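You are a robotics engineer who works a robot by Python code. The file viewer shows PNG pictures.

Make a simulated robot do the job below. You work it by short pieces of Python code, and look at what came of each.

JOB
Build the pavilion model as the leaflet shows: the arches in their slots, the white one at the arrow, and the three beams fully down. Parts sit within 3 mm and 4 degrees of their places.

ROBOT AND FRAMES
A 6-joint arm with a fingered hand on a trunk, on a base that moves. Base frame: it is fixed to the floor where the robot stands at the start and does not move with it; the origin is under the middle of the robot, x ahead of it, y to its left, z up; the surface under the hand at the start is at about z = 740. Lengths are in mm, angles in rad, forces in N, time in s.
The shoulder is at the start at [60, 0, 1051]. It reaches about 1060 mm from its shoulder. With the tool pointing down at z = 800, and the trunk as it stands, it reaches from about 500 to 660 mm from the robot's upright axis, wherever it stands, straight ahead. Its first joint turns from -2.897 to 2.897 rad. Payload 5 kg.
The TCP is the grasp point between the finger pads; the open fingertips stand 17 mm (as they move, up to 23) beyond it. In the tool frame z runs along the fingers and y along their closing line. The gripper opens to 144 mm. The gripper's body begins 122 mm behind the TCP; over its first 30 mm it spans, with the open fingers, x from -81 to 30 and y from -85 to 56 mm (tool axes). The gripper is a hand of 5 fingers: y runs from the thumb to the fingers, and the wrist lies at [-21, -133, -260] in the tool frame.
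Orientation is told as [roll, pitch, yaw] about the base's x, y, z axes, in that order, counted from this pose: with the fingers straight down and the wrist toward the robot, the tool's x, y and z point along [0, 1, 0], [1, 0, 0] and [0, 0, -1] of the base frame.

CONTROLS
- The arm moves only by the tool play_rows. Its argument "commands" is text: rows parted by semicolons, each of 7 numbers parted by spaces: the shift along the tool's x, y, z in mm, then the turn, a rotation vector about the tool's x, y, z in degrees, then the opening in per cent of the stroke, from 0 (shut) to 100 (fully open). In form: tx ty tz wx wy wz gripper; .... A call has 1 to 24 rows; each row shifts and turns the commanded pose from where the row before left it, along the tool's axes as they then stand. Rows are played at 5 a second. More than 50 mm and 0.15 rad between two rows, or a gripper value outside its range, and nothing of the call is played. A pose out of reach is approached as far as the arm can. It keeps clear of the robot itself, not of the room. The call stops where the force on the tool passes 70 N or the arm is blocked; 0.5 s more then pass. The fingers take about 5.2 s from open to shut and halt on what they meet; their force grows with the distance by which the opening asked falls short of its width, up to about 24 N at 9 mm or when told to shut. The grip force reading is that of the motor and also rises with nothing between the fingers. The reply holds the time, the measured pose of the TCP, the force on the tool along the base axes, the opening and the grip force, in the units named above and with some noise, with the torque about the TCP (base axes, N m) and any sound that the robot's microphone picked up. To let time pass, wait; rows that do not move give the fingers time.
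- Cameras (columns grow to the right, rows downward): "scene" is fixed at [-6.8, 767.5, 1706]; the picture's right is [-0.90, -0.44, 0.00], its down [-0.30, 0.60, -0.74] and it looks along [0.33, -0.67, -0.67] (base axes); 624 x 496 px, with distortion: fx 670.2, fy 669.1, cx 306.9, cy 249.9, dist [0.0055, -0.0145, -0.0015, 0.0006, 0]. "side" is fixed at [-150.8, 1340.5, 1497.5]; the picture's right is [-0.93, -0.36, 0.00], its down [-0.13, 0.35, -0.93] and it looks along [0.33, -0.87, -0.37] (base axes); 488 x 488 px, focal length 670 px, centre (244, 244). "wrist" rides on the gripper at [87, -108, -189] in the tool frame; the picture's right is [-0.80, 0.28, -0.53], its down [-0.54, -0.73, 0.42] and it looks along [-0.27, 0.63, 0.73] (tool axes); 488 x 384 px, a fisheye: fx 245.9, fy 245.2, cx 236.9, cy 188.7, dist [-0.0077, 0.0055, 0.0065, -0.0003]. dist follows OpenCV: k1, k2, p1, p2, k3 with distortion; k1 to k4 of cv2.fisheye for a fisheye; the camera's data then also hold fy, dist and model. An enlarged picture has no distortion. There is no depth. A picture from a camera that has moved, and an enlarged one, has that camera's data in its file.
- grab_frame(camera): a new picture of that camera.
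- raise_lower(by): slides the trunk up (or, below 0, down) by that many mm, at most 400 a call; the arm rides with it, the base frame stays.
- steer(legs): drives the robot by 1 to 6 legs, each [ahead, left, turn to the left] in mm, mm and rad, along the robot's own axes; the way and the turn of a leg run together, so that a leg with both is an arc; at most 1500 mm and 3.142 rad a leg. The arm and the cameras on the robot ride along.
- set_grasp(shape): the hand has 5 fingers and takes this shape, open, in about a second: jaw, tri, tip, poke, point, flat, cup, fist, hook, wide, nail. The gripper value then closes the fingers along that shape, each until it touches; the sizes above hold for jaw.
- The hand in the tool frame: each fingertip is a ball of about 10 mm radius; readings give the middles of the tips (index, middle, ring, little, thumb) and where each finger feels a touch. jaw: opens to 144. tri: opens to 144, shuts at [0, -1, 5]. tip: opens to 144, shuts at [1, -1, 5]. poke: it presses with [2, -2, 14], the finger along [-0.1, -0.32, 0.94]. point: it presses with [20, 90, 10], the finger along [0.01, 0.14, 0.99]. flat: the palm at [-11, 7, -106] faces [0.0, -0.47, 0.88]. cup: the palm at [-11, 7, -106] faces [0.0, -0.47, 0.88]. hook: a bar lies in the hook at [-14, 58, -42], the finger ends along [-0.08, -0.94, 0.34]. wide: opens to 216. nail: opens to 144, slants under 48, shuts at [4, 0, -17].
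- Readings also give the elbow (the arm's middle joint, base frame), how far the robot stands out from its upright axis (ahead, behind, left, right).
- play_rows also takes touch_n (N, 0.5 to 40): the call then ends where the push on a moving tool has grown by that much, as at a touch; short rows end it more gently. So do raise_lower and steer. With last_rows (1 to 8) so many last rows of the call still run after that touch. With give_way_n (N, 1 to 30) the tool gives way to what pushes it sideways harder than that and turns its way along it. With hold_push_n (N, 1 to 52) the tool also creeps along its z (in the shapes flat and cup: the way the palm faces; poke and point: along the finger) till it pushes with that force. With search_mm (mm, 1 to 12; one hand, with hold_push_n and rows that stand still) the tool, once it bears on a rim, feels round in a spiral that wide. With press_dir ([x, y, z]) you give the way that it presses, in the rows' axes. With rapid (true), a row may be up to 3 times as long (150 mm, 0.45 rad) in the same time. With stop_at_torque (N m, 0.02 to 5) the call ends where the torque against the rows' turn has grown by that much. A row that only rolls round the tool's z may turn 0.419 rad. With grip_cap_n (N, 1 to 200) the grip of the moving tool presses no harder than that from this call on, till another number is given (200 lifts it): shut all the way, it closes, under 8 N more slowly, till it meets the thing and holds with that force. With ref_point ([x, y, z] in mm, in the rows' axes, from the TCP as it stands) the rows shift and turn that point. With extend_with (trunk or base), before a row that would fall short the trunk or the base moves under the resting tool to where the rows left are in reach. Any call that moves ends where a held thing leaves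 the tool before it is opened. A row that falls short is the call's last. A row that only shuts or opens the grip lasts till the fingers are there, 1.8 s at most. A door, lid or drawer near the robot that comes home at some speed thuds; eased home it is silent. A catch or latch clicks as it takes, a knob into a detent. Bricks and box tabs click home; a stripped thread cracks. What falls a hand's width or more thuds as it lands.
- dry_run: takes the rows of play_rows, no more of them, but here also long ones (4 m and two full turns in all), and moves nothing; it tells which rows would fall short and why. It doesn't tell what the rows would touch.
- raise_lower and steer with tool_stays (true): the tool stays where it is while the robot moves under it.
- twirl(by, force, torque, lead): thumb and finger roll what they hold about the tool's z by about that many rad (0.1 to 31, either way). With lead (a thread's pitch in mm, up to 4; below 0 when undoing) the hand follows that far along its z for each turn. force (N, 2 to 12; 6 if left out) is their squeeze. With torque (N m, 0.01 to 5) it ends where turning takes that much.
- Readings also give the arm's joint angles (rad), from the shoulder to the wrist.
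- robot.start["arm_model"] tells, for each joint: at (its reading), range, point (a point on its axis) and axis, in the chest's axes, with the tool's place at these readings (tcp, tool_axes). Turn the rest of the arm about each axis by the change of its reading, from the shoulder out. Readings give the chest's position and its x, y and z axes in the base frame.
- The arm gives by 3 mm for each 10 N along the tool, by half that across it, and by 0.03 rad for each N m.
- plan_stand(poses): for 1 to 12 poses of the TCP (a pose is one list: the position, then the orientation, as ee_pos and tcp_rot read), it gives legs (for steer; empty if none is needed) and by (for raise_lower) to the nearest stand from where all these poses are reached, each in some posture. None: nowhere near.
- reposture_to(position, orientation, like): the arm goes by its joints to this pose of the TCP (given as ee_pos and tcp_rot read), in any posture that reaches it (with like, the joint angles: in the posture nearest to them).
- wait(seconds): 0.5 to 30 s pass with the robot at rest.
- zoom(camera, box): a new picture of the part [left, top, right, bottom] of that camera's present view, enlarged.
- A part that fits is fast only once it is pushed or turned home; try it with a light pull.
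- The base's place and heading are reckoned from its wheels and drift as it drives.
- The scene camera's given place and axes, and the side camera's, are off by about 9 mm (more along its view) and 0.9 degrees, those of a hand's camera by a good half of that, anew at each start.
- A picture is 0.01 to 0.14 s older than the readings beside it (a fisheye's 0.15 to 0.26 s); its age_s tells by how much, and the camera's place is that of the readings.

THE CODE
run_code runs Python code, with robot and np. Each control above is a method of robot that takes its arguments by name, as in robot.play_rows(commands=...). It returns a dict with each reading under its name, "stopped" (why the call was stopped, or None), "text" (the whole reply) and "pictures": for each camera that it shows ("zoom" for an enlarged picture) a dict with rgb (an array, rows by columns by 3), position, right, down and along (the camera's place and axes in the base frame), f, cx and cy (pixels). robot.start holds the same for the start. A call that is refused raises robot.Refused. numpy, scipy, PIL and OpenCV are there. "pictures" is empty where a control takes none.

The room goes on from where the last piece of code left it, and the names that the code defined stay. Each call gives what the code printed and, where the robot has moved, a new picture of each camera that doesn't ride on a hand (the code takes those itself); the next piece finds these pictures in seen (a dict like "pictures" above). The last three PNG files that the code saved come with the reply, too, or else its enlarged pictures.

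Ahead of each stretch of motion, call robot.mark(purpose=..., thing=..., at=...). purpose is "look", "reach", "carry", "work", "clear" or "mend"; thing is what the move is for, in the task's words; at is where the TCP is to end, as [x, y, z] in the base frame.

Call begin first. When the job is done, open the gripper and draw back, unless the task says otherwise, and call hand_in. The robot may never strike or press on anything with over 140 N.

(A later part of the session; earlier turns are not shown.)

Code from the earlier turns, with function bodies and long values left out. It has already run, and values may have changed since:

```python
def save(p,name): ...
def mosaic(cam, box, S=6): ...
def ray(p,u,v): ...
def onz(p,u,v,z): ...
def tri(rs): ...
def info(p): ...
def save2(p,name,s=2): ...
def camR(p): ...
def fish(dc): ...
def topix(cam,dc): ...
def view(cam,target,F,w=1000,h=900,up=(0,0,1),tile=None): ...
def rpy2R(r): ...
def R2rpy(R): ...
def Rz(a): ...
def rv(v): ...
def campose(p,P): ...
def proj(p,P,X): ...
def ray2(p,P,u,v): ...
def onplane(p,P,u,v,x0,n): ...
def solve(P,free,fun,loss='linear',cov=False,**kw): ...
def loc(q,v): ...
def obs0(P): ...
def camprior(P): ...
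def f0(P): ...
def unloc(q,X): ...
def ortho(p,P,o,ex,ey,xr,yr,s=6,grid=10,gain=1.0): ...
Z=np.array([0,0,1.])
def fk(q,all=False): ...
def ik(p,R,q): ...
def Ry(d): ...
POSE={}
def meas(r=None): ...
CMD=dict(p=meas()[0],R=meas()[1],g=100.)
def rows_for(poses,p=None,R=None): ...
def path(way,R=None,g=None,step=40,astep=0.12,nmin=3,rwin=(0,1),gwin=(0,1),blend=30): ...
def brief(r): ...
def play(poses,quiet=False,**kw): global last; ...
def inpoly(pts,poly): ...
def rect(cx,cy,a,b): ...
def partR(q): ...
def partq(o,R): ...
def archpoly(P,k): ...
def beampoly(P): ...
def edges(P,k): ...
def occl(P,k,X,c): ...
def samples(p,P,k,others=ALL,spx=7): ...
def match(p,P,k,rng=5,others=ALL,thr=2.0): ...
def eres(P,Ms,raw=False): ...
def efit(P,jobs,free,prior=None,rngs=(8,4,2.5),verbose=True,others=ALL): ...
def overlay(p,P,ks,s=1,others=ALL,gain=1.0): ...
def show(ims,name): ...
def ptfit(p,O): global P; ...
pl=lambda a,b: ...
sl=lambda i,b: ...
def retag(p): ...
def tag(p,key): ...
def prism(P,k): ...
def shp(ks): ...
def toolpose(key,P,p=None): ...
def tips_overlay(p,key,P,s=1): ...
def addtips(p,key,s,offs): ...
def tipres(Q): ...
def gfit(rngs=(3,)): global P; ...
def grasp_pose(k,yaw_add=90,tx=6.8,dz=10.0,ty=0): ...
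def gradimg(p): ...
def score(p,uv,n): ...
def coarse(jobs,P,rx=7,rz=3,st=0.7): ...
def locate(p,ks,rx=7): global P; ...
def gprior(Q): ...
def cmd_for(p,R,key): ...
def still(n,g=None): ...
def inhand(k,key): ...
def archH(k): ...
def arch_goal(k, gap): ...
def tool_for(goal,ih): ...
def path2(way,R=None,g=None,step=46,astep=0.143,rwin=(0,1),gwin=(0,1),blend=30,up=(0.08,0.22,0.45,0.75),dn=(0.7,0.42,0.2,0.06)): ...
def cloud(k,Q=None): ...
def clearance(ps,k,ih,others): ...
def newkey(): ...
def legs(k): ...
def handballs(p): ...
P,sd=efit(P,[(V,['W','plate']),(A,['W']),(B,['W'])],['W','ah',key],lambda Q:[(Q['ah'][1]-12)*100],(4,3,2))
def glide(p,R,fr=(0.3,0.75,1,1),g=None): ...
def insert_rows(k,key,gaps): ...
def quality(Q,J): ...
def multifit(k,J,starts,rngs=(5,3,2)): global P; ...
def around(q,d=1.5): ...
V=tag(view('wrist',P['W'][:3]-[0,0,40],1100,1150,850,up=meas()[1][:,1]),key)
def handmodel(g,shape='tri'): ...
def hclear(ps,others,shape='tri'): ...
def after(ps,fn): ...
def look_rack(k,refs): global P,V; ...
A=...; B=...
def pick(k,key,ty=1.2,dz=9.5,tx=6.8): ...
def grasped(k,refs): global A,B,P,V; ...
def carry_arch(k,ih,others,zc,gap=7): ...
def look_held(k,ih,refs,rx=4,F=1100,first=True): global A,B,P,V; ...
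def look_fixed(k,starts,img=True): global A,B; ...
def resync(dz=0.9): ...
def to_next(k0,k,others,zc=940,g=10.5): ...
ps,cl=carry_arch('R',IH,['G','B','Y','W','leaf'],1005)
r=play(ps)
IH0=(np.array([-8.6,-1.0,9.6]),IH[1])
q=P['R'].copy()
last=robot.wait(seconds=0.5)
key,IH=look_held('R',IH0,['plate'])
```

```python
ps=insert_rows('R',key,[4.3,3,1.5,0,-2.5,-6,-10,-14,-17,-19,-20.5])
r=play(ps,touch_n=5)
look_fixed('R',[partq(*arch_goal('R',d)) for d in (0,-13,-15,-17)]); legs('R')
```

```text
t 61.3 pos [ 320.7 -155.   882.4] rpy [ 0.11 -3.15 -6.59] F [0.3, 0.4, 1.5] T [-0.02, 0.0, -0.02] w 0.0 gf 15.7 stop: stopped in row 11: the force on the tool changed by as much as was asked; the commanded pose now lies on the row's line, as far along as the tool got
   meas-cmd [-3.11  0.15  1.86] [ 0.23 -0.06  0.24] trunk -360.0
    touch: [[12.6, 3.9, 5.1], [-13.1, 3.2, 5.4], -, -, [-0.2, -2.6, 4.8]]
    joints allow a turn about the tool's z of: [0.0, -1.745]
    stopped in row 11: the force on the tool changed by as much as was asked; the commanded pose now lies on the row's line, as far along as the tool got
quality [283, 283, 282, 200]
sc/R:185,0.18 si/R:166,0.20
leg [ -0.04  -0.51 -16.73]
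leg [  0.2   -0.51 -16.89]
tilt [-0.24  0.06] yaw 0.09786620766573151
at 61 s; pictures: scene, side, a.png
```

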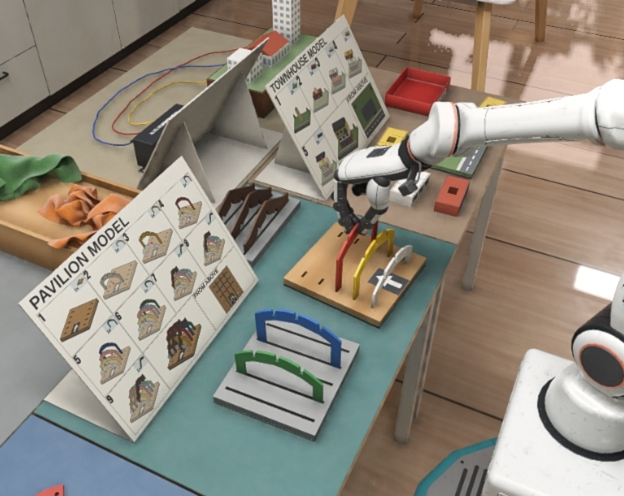

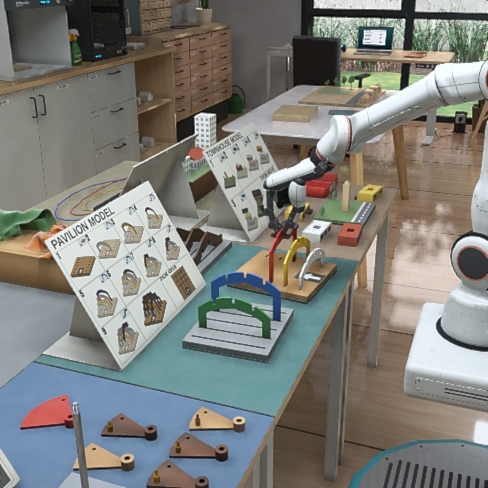

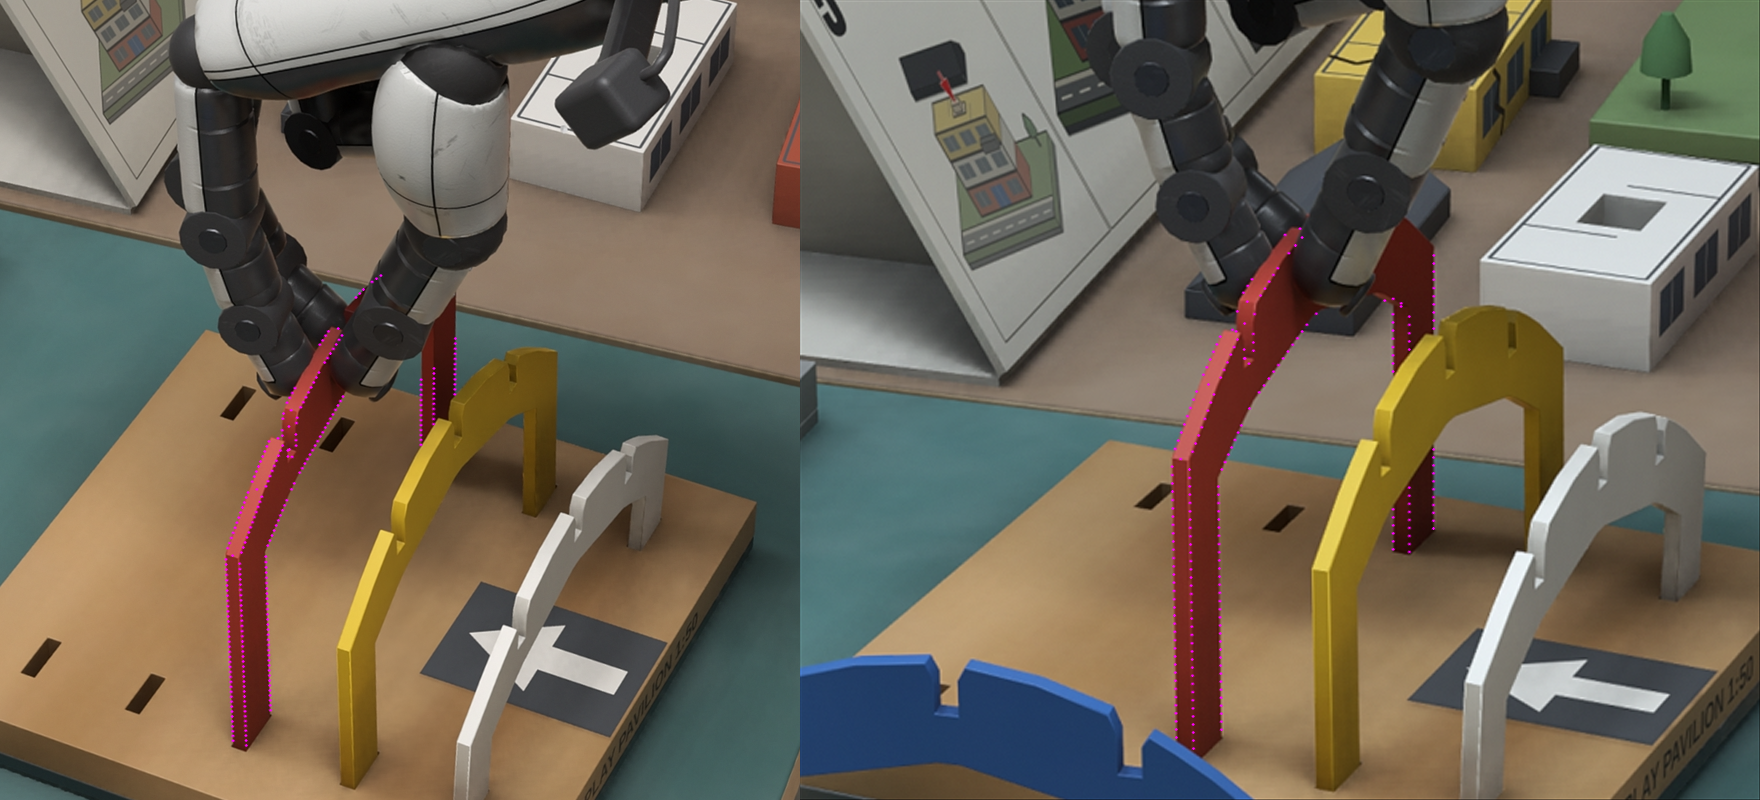

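```python
o_,R_=meas(); Rp=Rz(np.radians(P['plate'][3]))
top=P['R'][:3]+[0,0,12.9]
Bh=tag(view('side',top+[0,0,30],4000,400,400),None); Ah=tag(view('scene',top+[0,0,30],4000,560,560),None)
show([ortho(h,P,top+Rp[:,1]*8.3,Rp[:,0],Z,(-70,60),(-30,80),7) for h in (Bh,Ah)],'a.png')
```

```text
at 61 s; pictures: a.png
```

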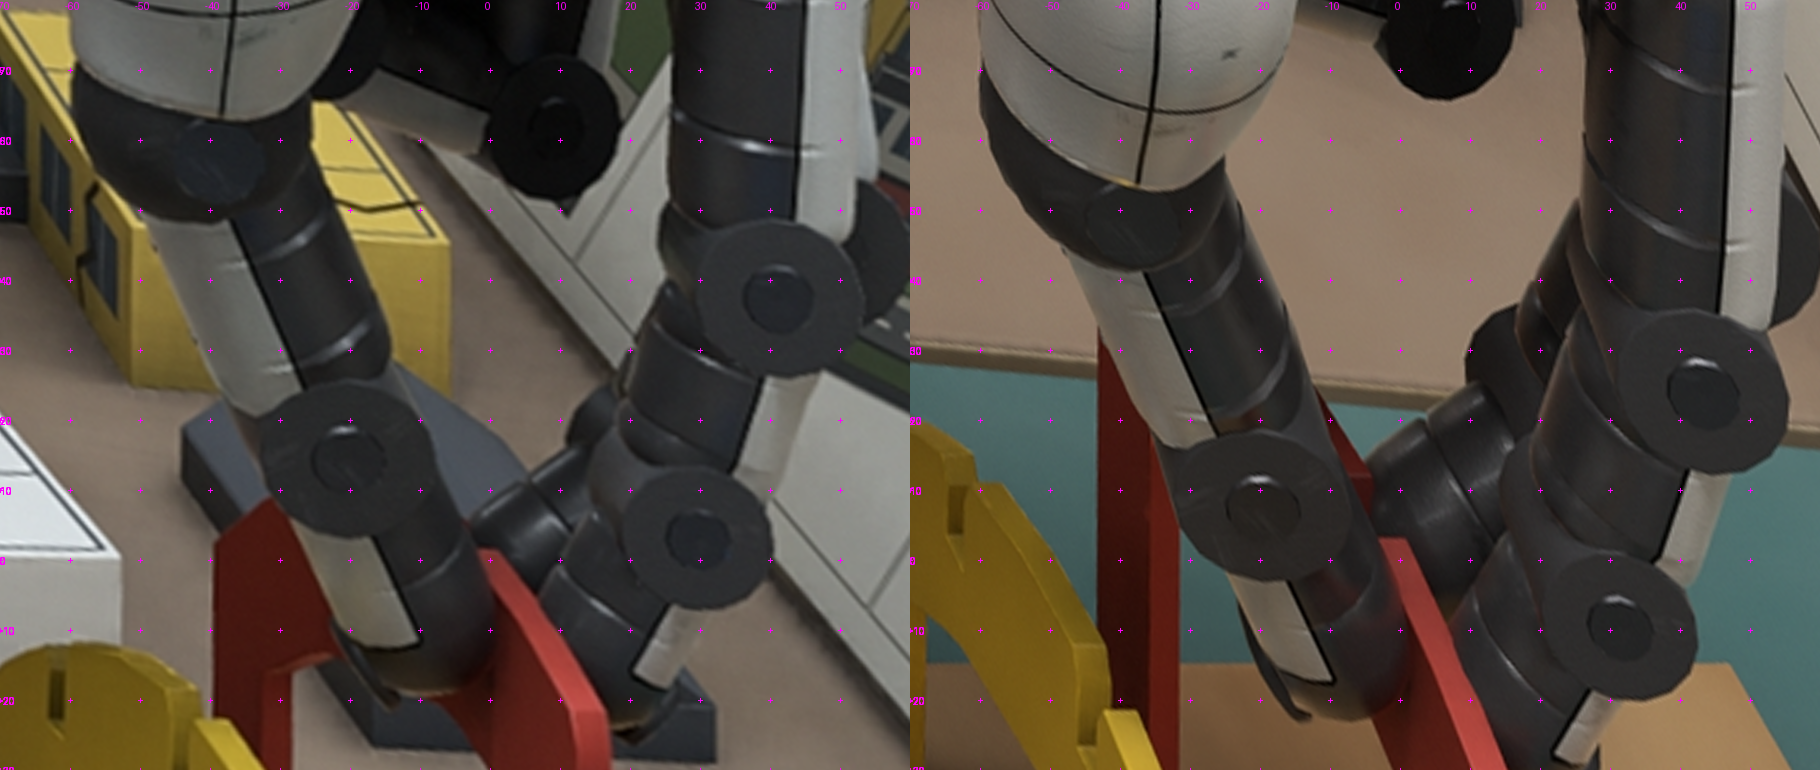

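```python
r=to_next('R','B',['W','Y','G','B'],950)
key=look_rack('B',['rack','G','B'])
look_fixed('R',[partq(*arch_goal('R',-16.7))+[0,0,0,0,a,0] for a in (-1,0,1)],False); legs('R')
show([overlay(V,P,['B']),overlay(A,P,['R'])],'a.png')
```

```text
t 62.8 pos [ 321.7 -153.9  883.3] rpy [-0.06 -2.98 -6.59] F [0.1, -0.3, 0.0] T [-0.01, 0.03, 0.02] w 14.2 gf 0.0 stop: None
   meas-cmd [-2.11  1.25  1.8 ] [0.08 0.13 0.23] trunk -360.0
    mean force: [0.04, 0.19, 0.49]
    joints allow a turn about the tool's z of: [0.0, -1.745]
20 [ 13.   16.2  25.6  43.1  58.2  70.   78.7  85.4  92.6 101.2  91.8  78.8  69.1  61.7  52.9  42.7  25.8  17.7  15.4  15.4] [ 5.1  3.8  5.6 20.1 35.2 47.8]
t 67.0 pos [321.1  91.2 902.4] rpy [ 0.4  -0.11 92.07] F [-1.3, 0.4, 0.1] T [0.01, 0.01, -0.03] w 14.2 gf 0.0 stop: None
   meas-cmd [-2.78  2.53  4.09] [ 0.1   0.41 -0.19] trunk -360.0
    joints allow a turn about the tool's z of: [1.222, -0.524]
wrk17/rack:514,0.10 wrk17/G:107,0.18 wrk17/B:150,0.16
k17 true-meas [ 1.25 -0.11  0.52  0.46  1.45  1.92]
wrk17/B:150,0.13
part moved [-0.02  0.03  0.    0.   -0.06  0.  ] true-cmd [-1.53  2.42  4.6 ] [ 0.12  0.49 -0.08]
quality [361, 361, 360]
sc/R:261,0.21 si/R:193,0.25
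leg [ -0.35   0.21 -16.2 ]
leg [ -0.16   0.21 -16.83]
tilt [-0.07  0.25] yaw 0.07420690940941199
at 67 s; pictures: scene, side, a.png
```

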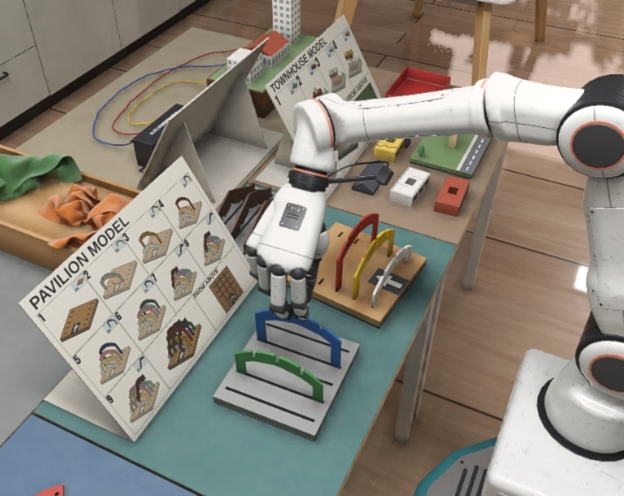

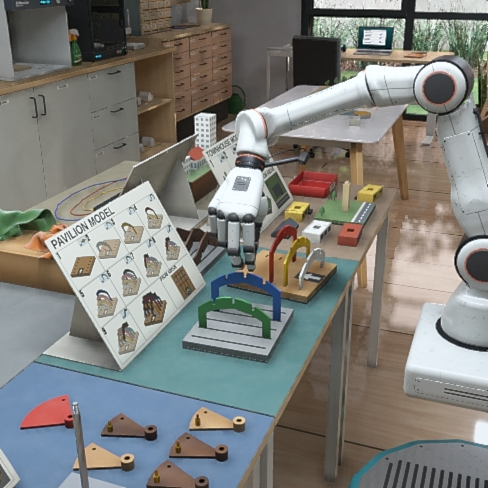

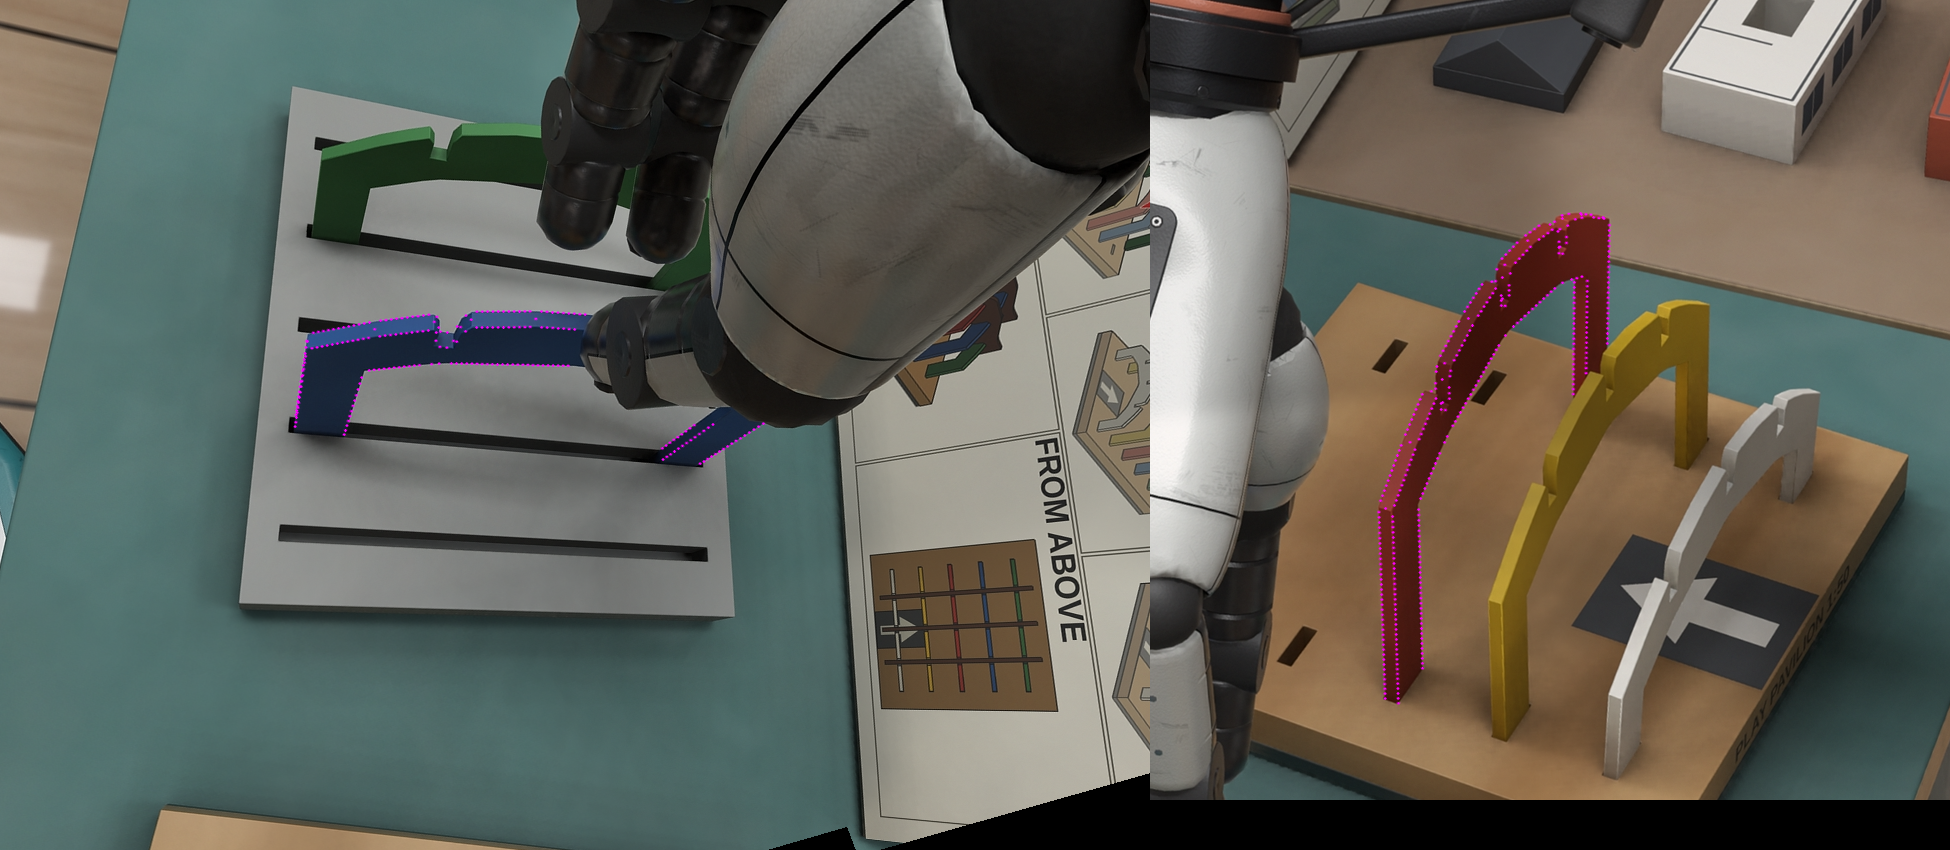

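```python
r=pick('B',key,ty=-0.3,dz=10)
key,IH=grasped('B',['rack','G'])
def offs(key): return toolpose(key,P)[0]-POSE[key]['cmd']['p']
def carry_arch2(k,ih,key,others,zc,via,gap=8,rwin=(0.14,0.7)):
    ih=(ih[0]+[0,-0.5,0],rv(np.radians([0.55,0,0]))@ih[1])
    tp,tR=tool_for(arch_goal(k,gap),ih); tp=tp-(offs(key)+[0.6,-1.8,0]); c=CMD['p'].copy(); u=partR(P[k])[:,2]
    ps=path2([c+u*(zc-c[2]),list(via)+[zc],[tp[0],tp[1],zc],tp],tR,rwin=rwin,blend=[(35,50),(70,70),(60,35)]); ps+=ps[-1:]*2
    cl=clearance(ps,k,ih,others); hc=hclear(ps,others); print(len(ps),cl,hc,clearance(ps,k,ih,['rack','plate'])); return ps,cl,hc
print(offs(key))
ps,cl,hc=carry_arch2('B',IH,key,['G','R','Y','W','leaf'],940,[385,-15])
```

```text
t 70.4 pos [323.3  88.5 864.7] rpy [-0.23  0.11 92.13] F [-0.5, 0.0, -0.1] T [0.03, 0.02, -0.01] w 0.0 gf 16.0 stop: None
   meas-cmd [-1.51  0.69  0.49] [ 0.02  0.25 -0.22] trunk -360.0
    mean force: [-0.24, -0.09, 0.16]
    touch: [[11.9, 1.4, 6.3], [-12.8, 1.1, 5.0], -, -, [-0.2, -4.1, 4.3]]
    joints allow a turn about the tool's z of: [1.222, -0.524]
wrk18/rack:528,0.08 wrk18/G:115,0.20
k18 true-meas [ 0.46  0.9   0.18  0.49  1.54 -1.41]
wrk18/B:153,0.24
part moved [ 0.49 -1.96 -0.04  0.21  0.9  -0.12] in hand [-6.76 -1.79  6.12]
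[-1.06  1.59  0.67]
23 [77 77 78 78 77 78 81 85 90 85 76 69 64 56 48 38 36 36 36 36 36 36 36] [ 48.2  50.6  57.7  73.   88.6 101.7 114.  125.1 119.6 110.6 102.2  94.5  86.8  79.1  72.2  65.2  47.9  31.6  21.   16.9  15.7  15.7  15.7] [ 1  1  1 21 41 51 57 58 59 57 56 56 56 56 59 63 52 37 19 10  7  7  7]
at 70 s; pictures: scene, side, 620_zoom.png, 621_zoom.png, 622_zoom.png
```

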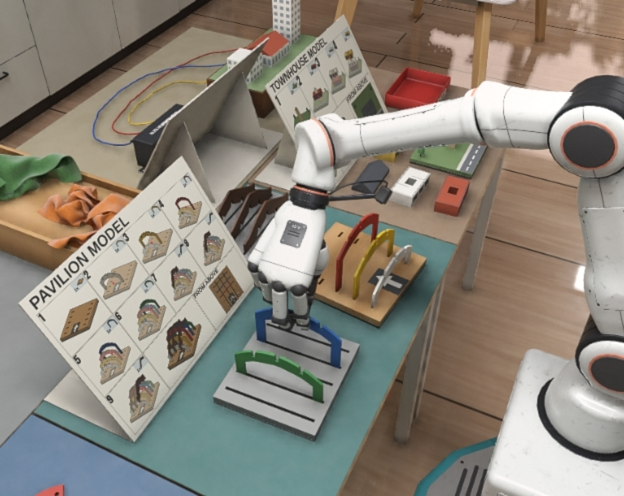

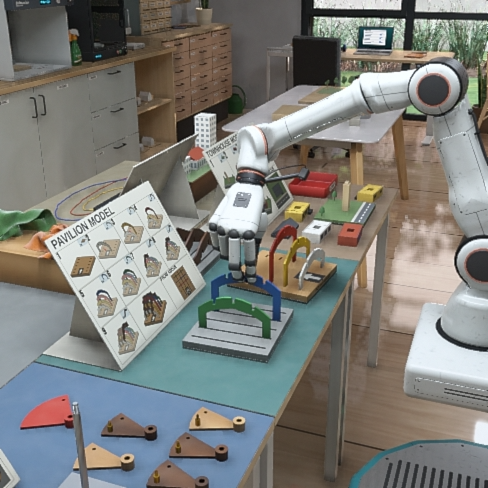

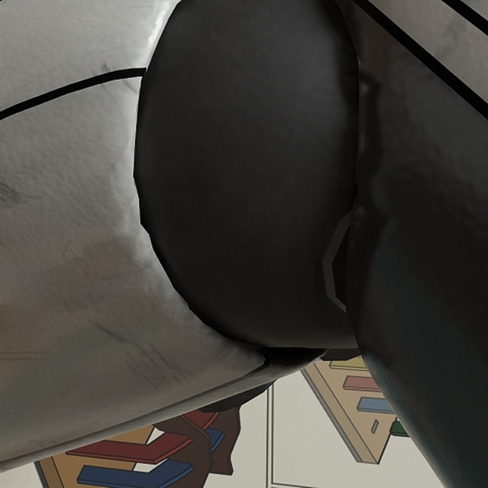

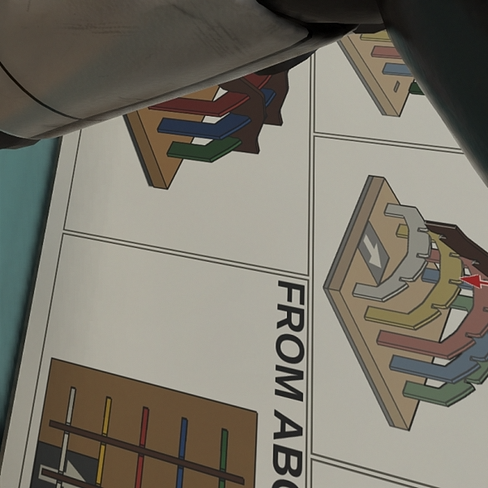

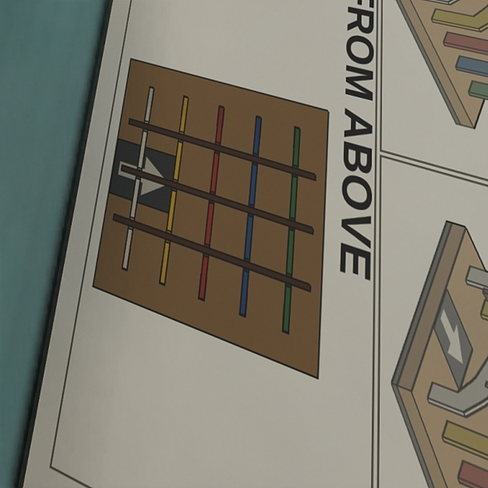

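```python
robot.mark(purpose='carry',thing='blue arch',at=list(map(float,ps[-1][0]-[0,0,25])))
r=play(ps)
key,IH=look_held('B',(IH[0],rv(np.radians([0.8,0,0]))@IH[1]),['plate']); legs('B')
```

```text
t 75.1 pos [ 362.8 -161.6  893.3] rpy [-0.11 -1.32 -6.76] F [-0.6, -0.5, -0.6] T [0.01, 0.0, -0.03] w 0.0 gf 16.3 stop: None
   meas-cmd [-2.16 -0.22  1.24] [-0.03  0.34 -0.03] trunk -360.0
    mean force: [0.37, 0.16, -0.16]
    touch: [[11.7, 1.2, 5.9], [-13.2, 2.3, 5.0], -, -, [-0.3, -3.8, 3.4]]
    joints allow a turn about the tool's z of: [0.0, -1.745]
wrk19/plate:213,0.06
k19 true-meas [ 2.2   0.46 -0.69  1.37 -0.23  0.69]
quality [338, 176, 132, 104, 97, 97]
wrk19/B:231,0.42 sc/B:199,0.57 si/B:173,0.41
in hand [-6.42 -2.88  3.4 ] change [ 0.34 -1.1  -2.72] [ 0.44 -0.43 -1.88] true-cmd [0.04 0.23 0.55] [0.05 0.33 0.01]
leg [-4.67 -0.16 10.05]
leg [ 0.12 -0.07 11.19]
tilt [-1.04 -0.45] yaw 1.8760421164016066
at 75 s; pictures: scene, side, a.png
```

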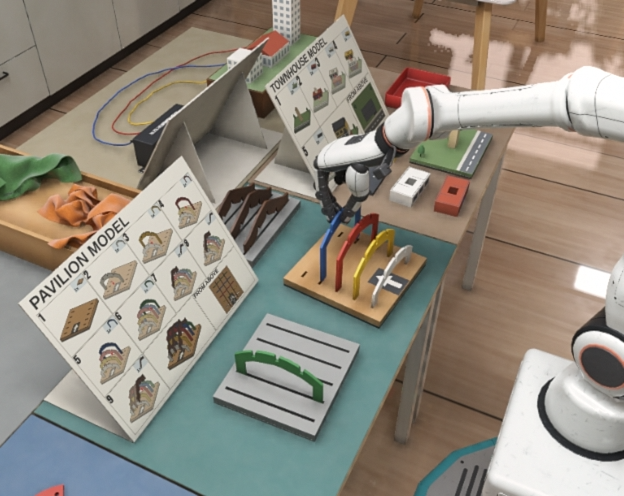

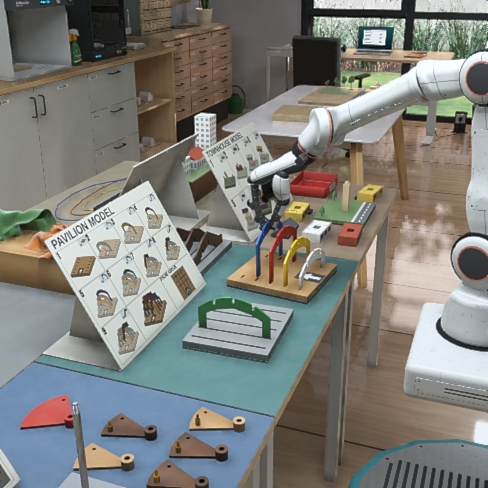

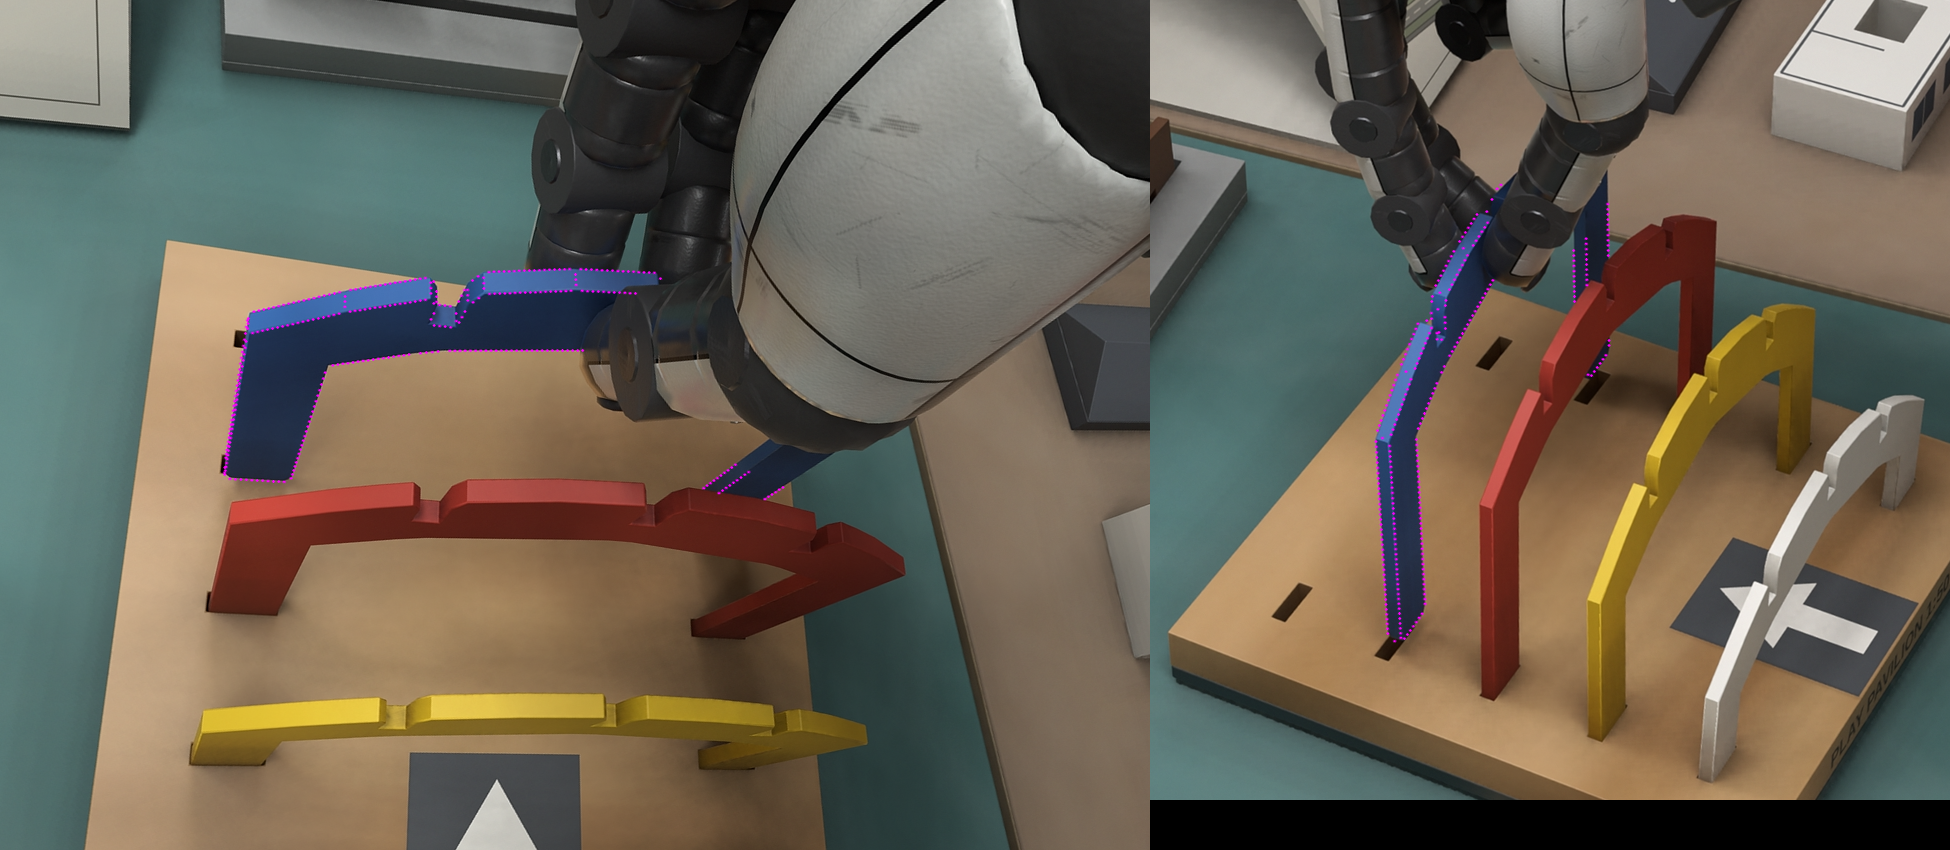

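```python
J=[(p,['B']) for p in (V,A,B)]
d=P['B'][:3]-V['position']; d/=np.linalg.norm(d)
multifit('B',J,[P['B']+np.r_[d*t,0,0,0] for t in (0,1,2,3)],(6,5,4,3,2)); legs('B'); IH=inhand('B',key); print(IH[0])
cp,cR=cmd_for(*tool_for(arch_goal('B',2.5),IH),key)
r=play(glide(cp,cR,(0.3,0.75,1,1,1)))
key,IH=look_held('B',IH,['plate'],first=False); legs('B')
```

```text
quality [340, 340, 340, 340]
wrk19/B:231,0.41 sc/B:199,0.57 si/B:174,0.41
leg [-4.65 -0.17 10.08]
leg [ 0.14 -0.09 11.27]
tilt [-1.01 -0.46] yaw 1.8768665689205761
[-6.4  -2.91  3.34]
t 76.2 pos [ 362.9 -160.9  886.3] rpy [ 0.   -2.41 -8.65] F [0.0, -0.4, -0.2] T [0.0, 0.0, 0.01] w 0.0 gf 15.7 stop: None
   meas-cmd [-2.37  1.5   2.28] [-0.42  0.31 -0.04] trunk -360.0
    mean force: [-0.46, 0.22, -0.31]
    touch: [[11.7, 1.3, 6.4], [-12.8, 2.0, 5.9], -, -, [0.5, -3.8, 4.6]]
    joints allow a turn about the tool's z of: [0.0, -1.92]
wrk20/plate:194,0.10
k20 true-meas [ 2.84 -1.18 -0.36  2.77 -0.08  0.83]
quality [312]
wrk20/B:215,0.37 sc/B:157,0.39 si/B:149,0.38
in hand [-6.24 -3.25  2.47] change [ 0.16 -0.34 -0.87] [-0.09 -0.15 -0.01] true-cmd [0.47 0.32 1.93] [-0.26  0.3   0.01]
leg [ 0.34 -0.65  4.18]
leg [ 0.32 -0.64  5.37]
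tilt [ 0.14 -0.47] yaw -0.007381496927834519
at 76 s; pictures: scene, side, a.png
```

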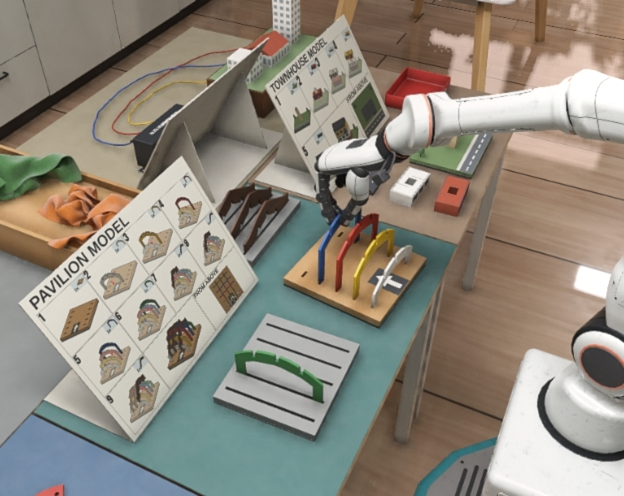

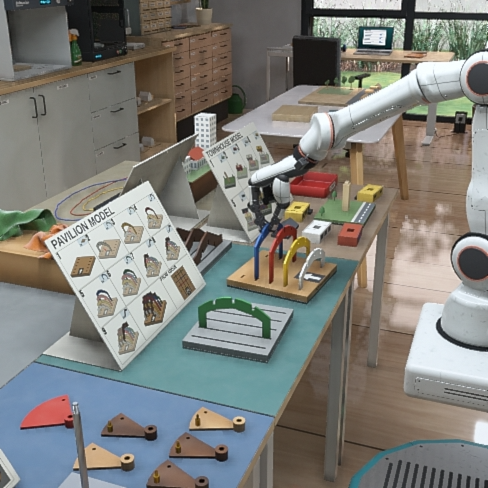

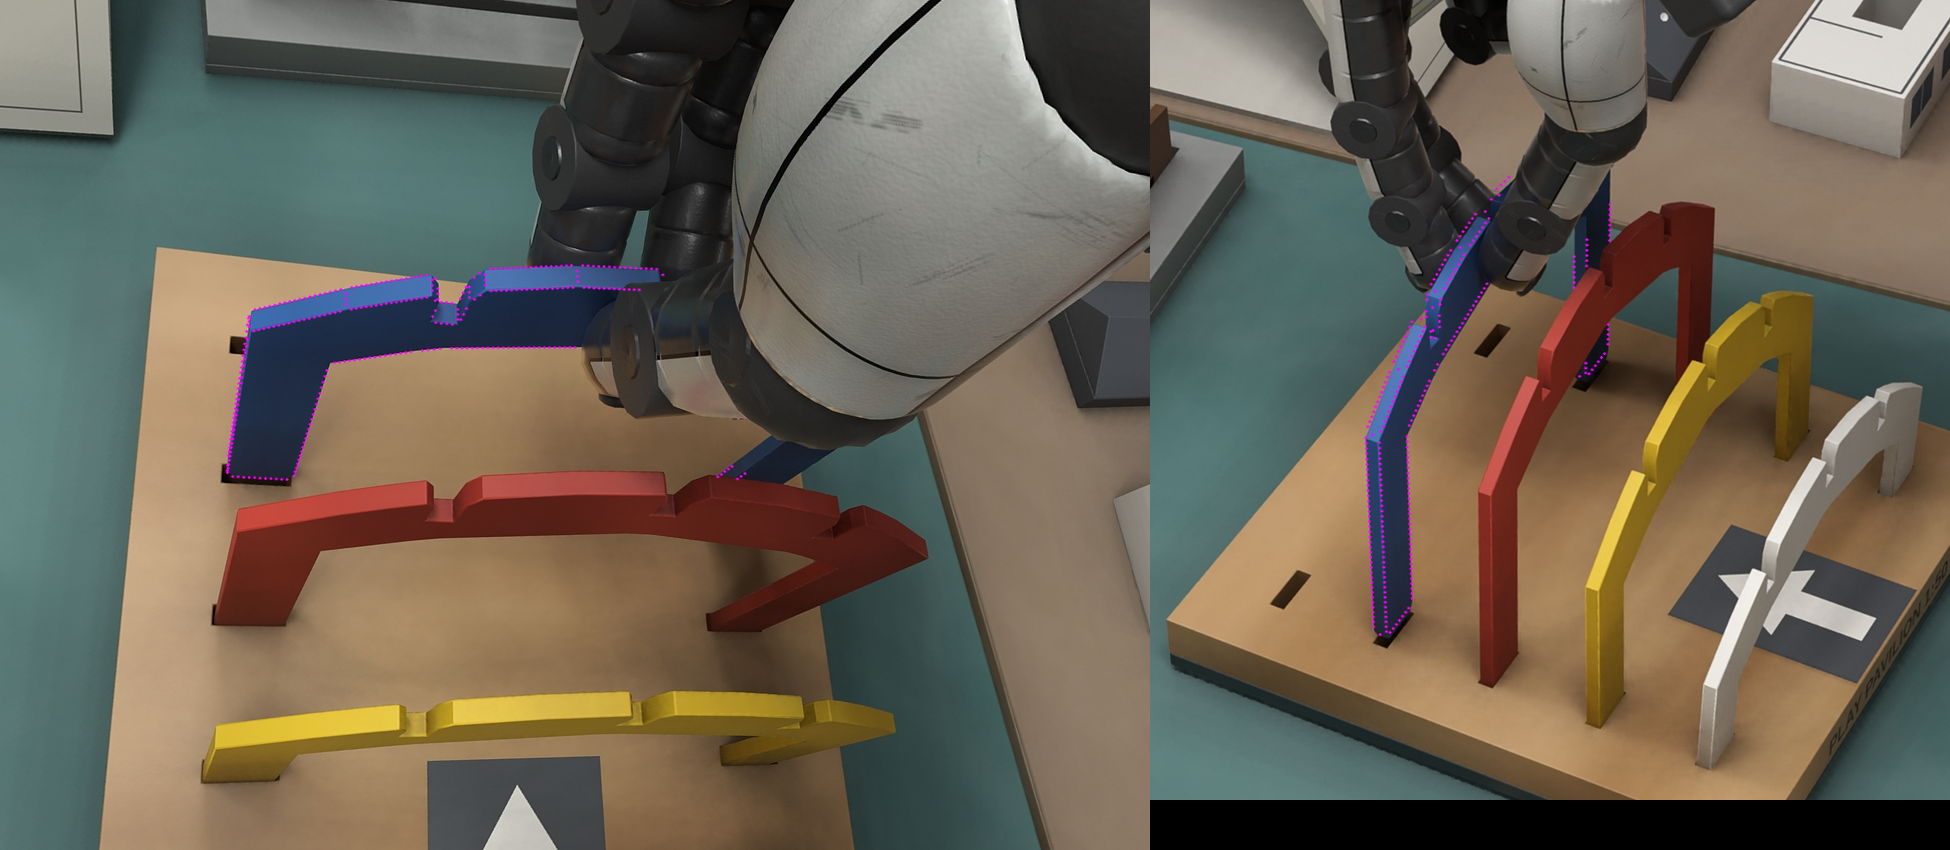

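```python
Q,_=efit(P,[(A,['plate']),(B,['plate'])],['plate'],lambda Q:[(Q['plate'][2]-P['plate'][2])*100],(4,2)); print(Q['plate']-P['plate'])
q=P['B'].copy()
for J in ([A,B],[V]):
    multifit('B',[(p,['B']) for p in J],[q,q-[0,0,2,0,0,0]]); legs('B'); print(inhand('B',key)[0])
multifit('B',[(p,['B']) for p in (A,B)],[q-[0,0,2,0,0,0]])
P['plate']=Q['plate']
P,sd=efit(P,[(V,['plate','B','R','Y']),(A,['B','R','Y']),(B,['B','R','Y'])],[key,'B','R','Y'],None,(8,5,3,2)); legs('B'); print(inhand('B',key)[0],P[key],sd[key]); legs('R');legs('Y')
show([overlay(V,P,['plate','B','R','Y']),overlay(A,P,['plate','B','R','Y'])],'a.png')
```

```text
sc/plate:260,0.13 si/plate:174,0.11
[-0.05  0.1  -0.    0.02]
quality [287, 285]
sc/B:188,0.15 si/B:180,0.28
leg [ 0.73 -1.55  0.57]
leg [ 0.61 -1.55  1.31]
tilt [-0.11 -0.29] yaw -0.046861076952737335
[-7.48 -2.51  6.33]
quality [157, 155]
wrk20/B:209,0.23
leg [ 1.11 -0.69  2.28]
leg [ 1.01 -0.69  2.87]
tilt [-0.06 -0.23] yaw -0.04220127778303606
[-6.72 -2.2   4.71]
quality [287]
sc/B:188,0.15 si/B:180,0.28
wrk20/plate:210,0.17 wrk20/B:206,0.49 wrk20/R:356,0.20 wrk20/Y:303,0.18 sc/B:192,0.47 sc/R:263,0.27 sc/Y:241,0.27 si/B:178,0.41 si/R:198,0.22 si/Y:172,0.19
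leg [ 0.1  -0.44  2.31]
leg [ 0.09 -0.44  2.6 ]
tilt [-0.25 -0.11] yaw -0.006533540905962809
[-6.74 -2.22  4.88] [ 2.2  -0.95 -0.3   1.93 -3.66  1.5 ] [0.04 0.1  0.07 0.8  0.38 0.3 ]
leg [ -0.13  -0.23 -16.59]
leg [  0.02  -0.23 -16.76]
tilt [0.03 0.07] yaw 0.062263700018434065
leg [ -0.43   0.45 -16.47]
leg [ -0.18   0.45 -16.71]
tilt [-0.97  0.1 ] yaw 0.0962305257876892
at 76 s; pictures: a.png
```

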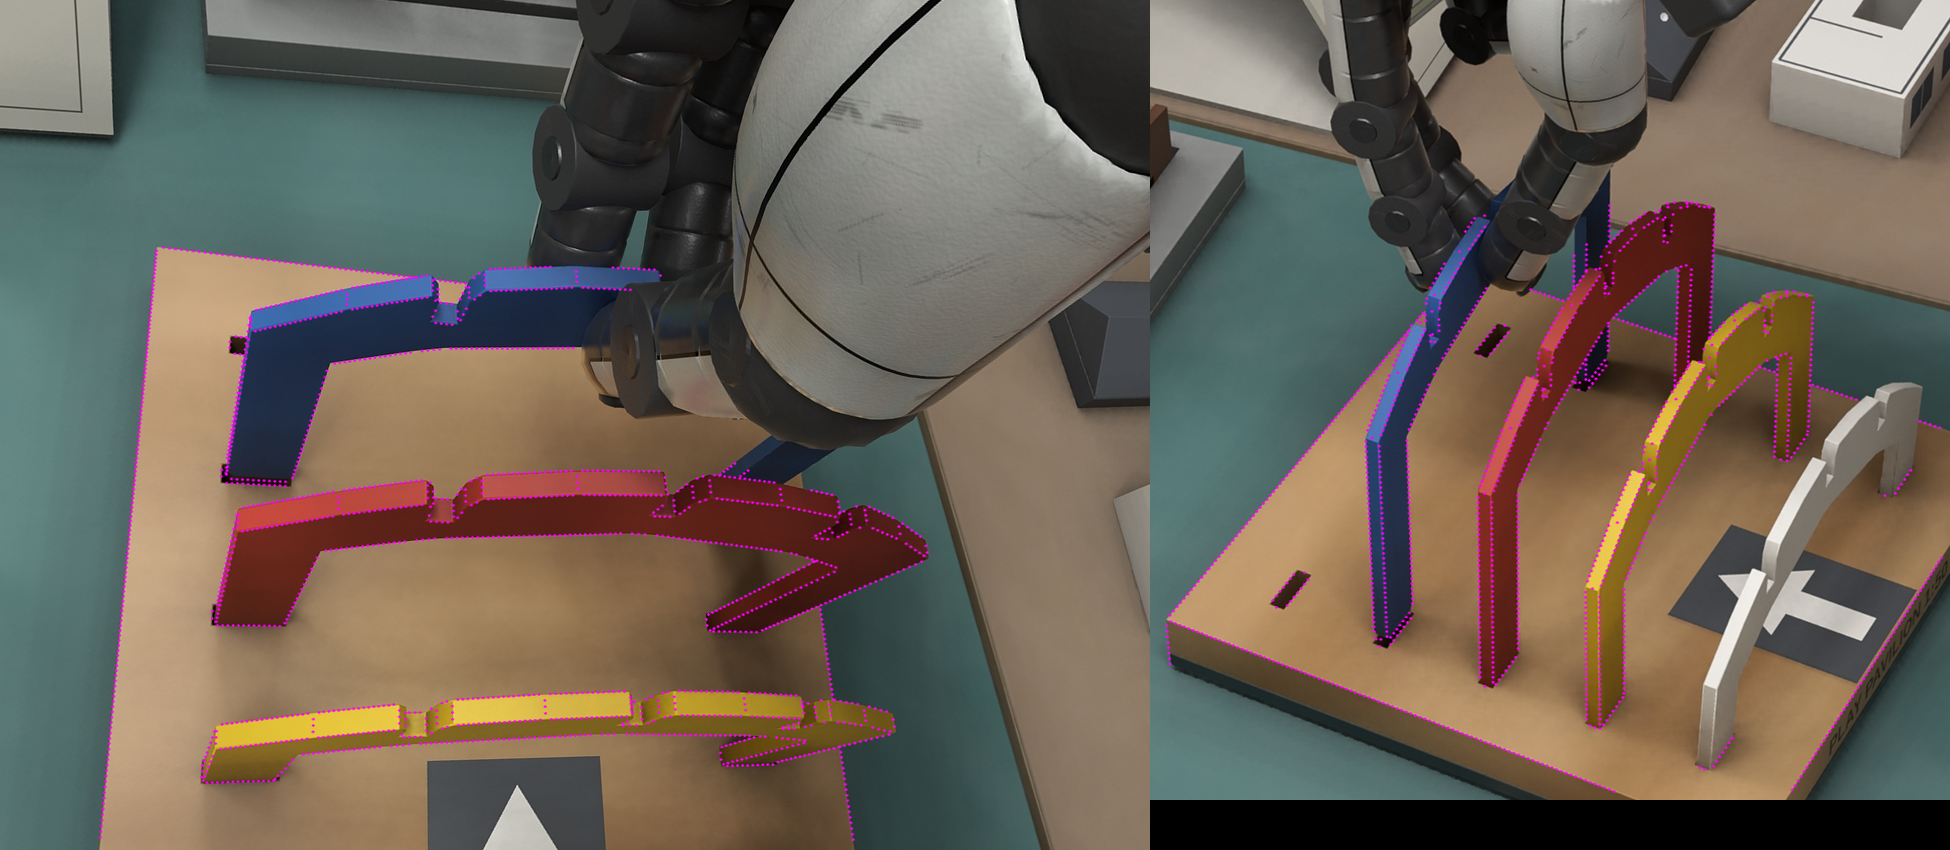

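```python
P['B'][:3]+=Rp@np.array([0.3,-0.5,-0.7]); IH=inhand('B',key)
ps=insert_rows('B',key,[1,-0.5,-3,-6.5,-10.5,-14,-17,-19,-20.5])
r=play(ps,touch_n=5)
look_fixed('B',[partq(*arch_goal('B',d)) for d in (0,-13,-15,-17)]); legs('B')
P,_=efit(P,[(A,['R']),(B,['R'])],['R'],None,(6,3,2)); legs('R')
```

```text
t 78.7 pos [ 363.1 -159.6  868.2] rpy [ 0.4  -2.75 -8.54] F [0.1, -0.7, 0.9] T [0.02, -0.02, -0.02] w 0.0 gf 16.2 stop: stopped in row 9: the force on the tool changed by as much as was asked; the commanded pose now lies on the row's line, as far along as the tool got
   meas-cmd [-1.33  2.    6.42] [-0.16  0.17  0.09] trunk -360.0
    touch: [[11.9, 1.3, 5.7], [-13.0, 2.1, 5.5], -, -, [-0.2, -4.3, 4.0]]
    joints allow a turn about the tool's z of: [0.0, 0.0]
    stopped in row 9: the force on the tool changed by as much as was asked; the commanded pose now lies on the row's line, as far along as the tool got
quality [242, 242, 242, 153]
sc/B:155,0.22 si/B:157,0.20
leg [  0.25   0.   -16.64]
leg [  0.34   0.   -16.13]
tilt [-0.23 -0.2 ] yaw 0.03536718296174968
sc/R:254,0.24 si/R:198,0.19
leg [ -0.15  -0.2  -16.55]
leg [  0.    -0.2  -16.95]
tilt [-0.03  0.16] yaw 0.0623096625681967
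at 79 s; pictures: scene, side, a.png
```

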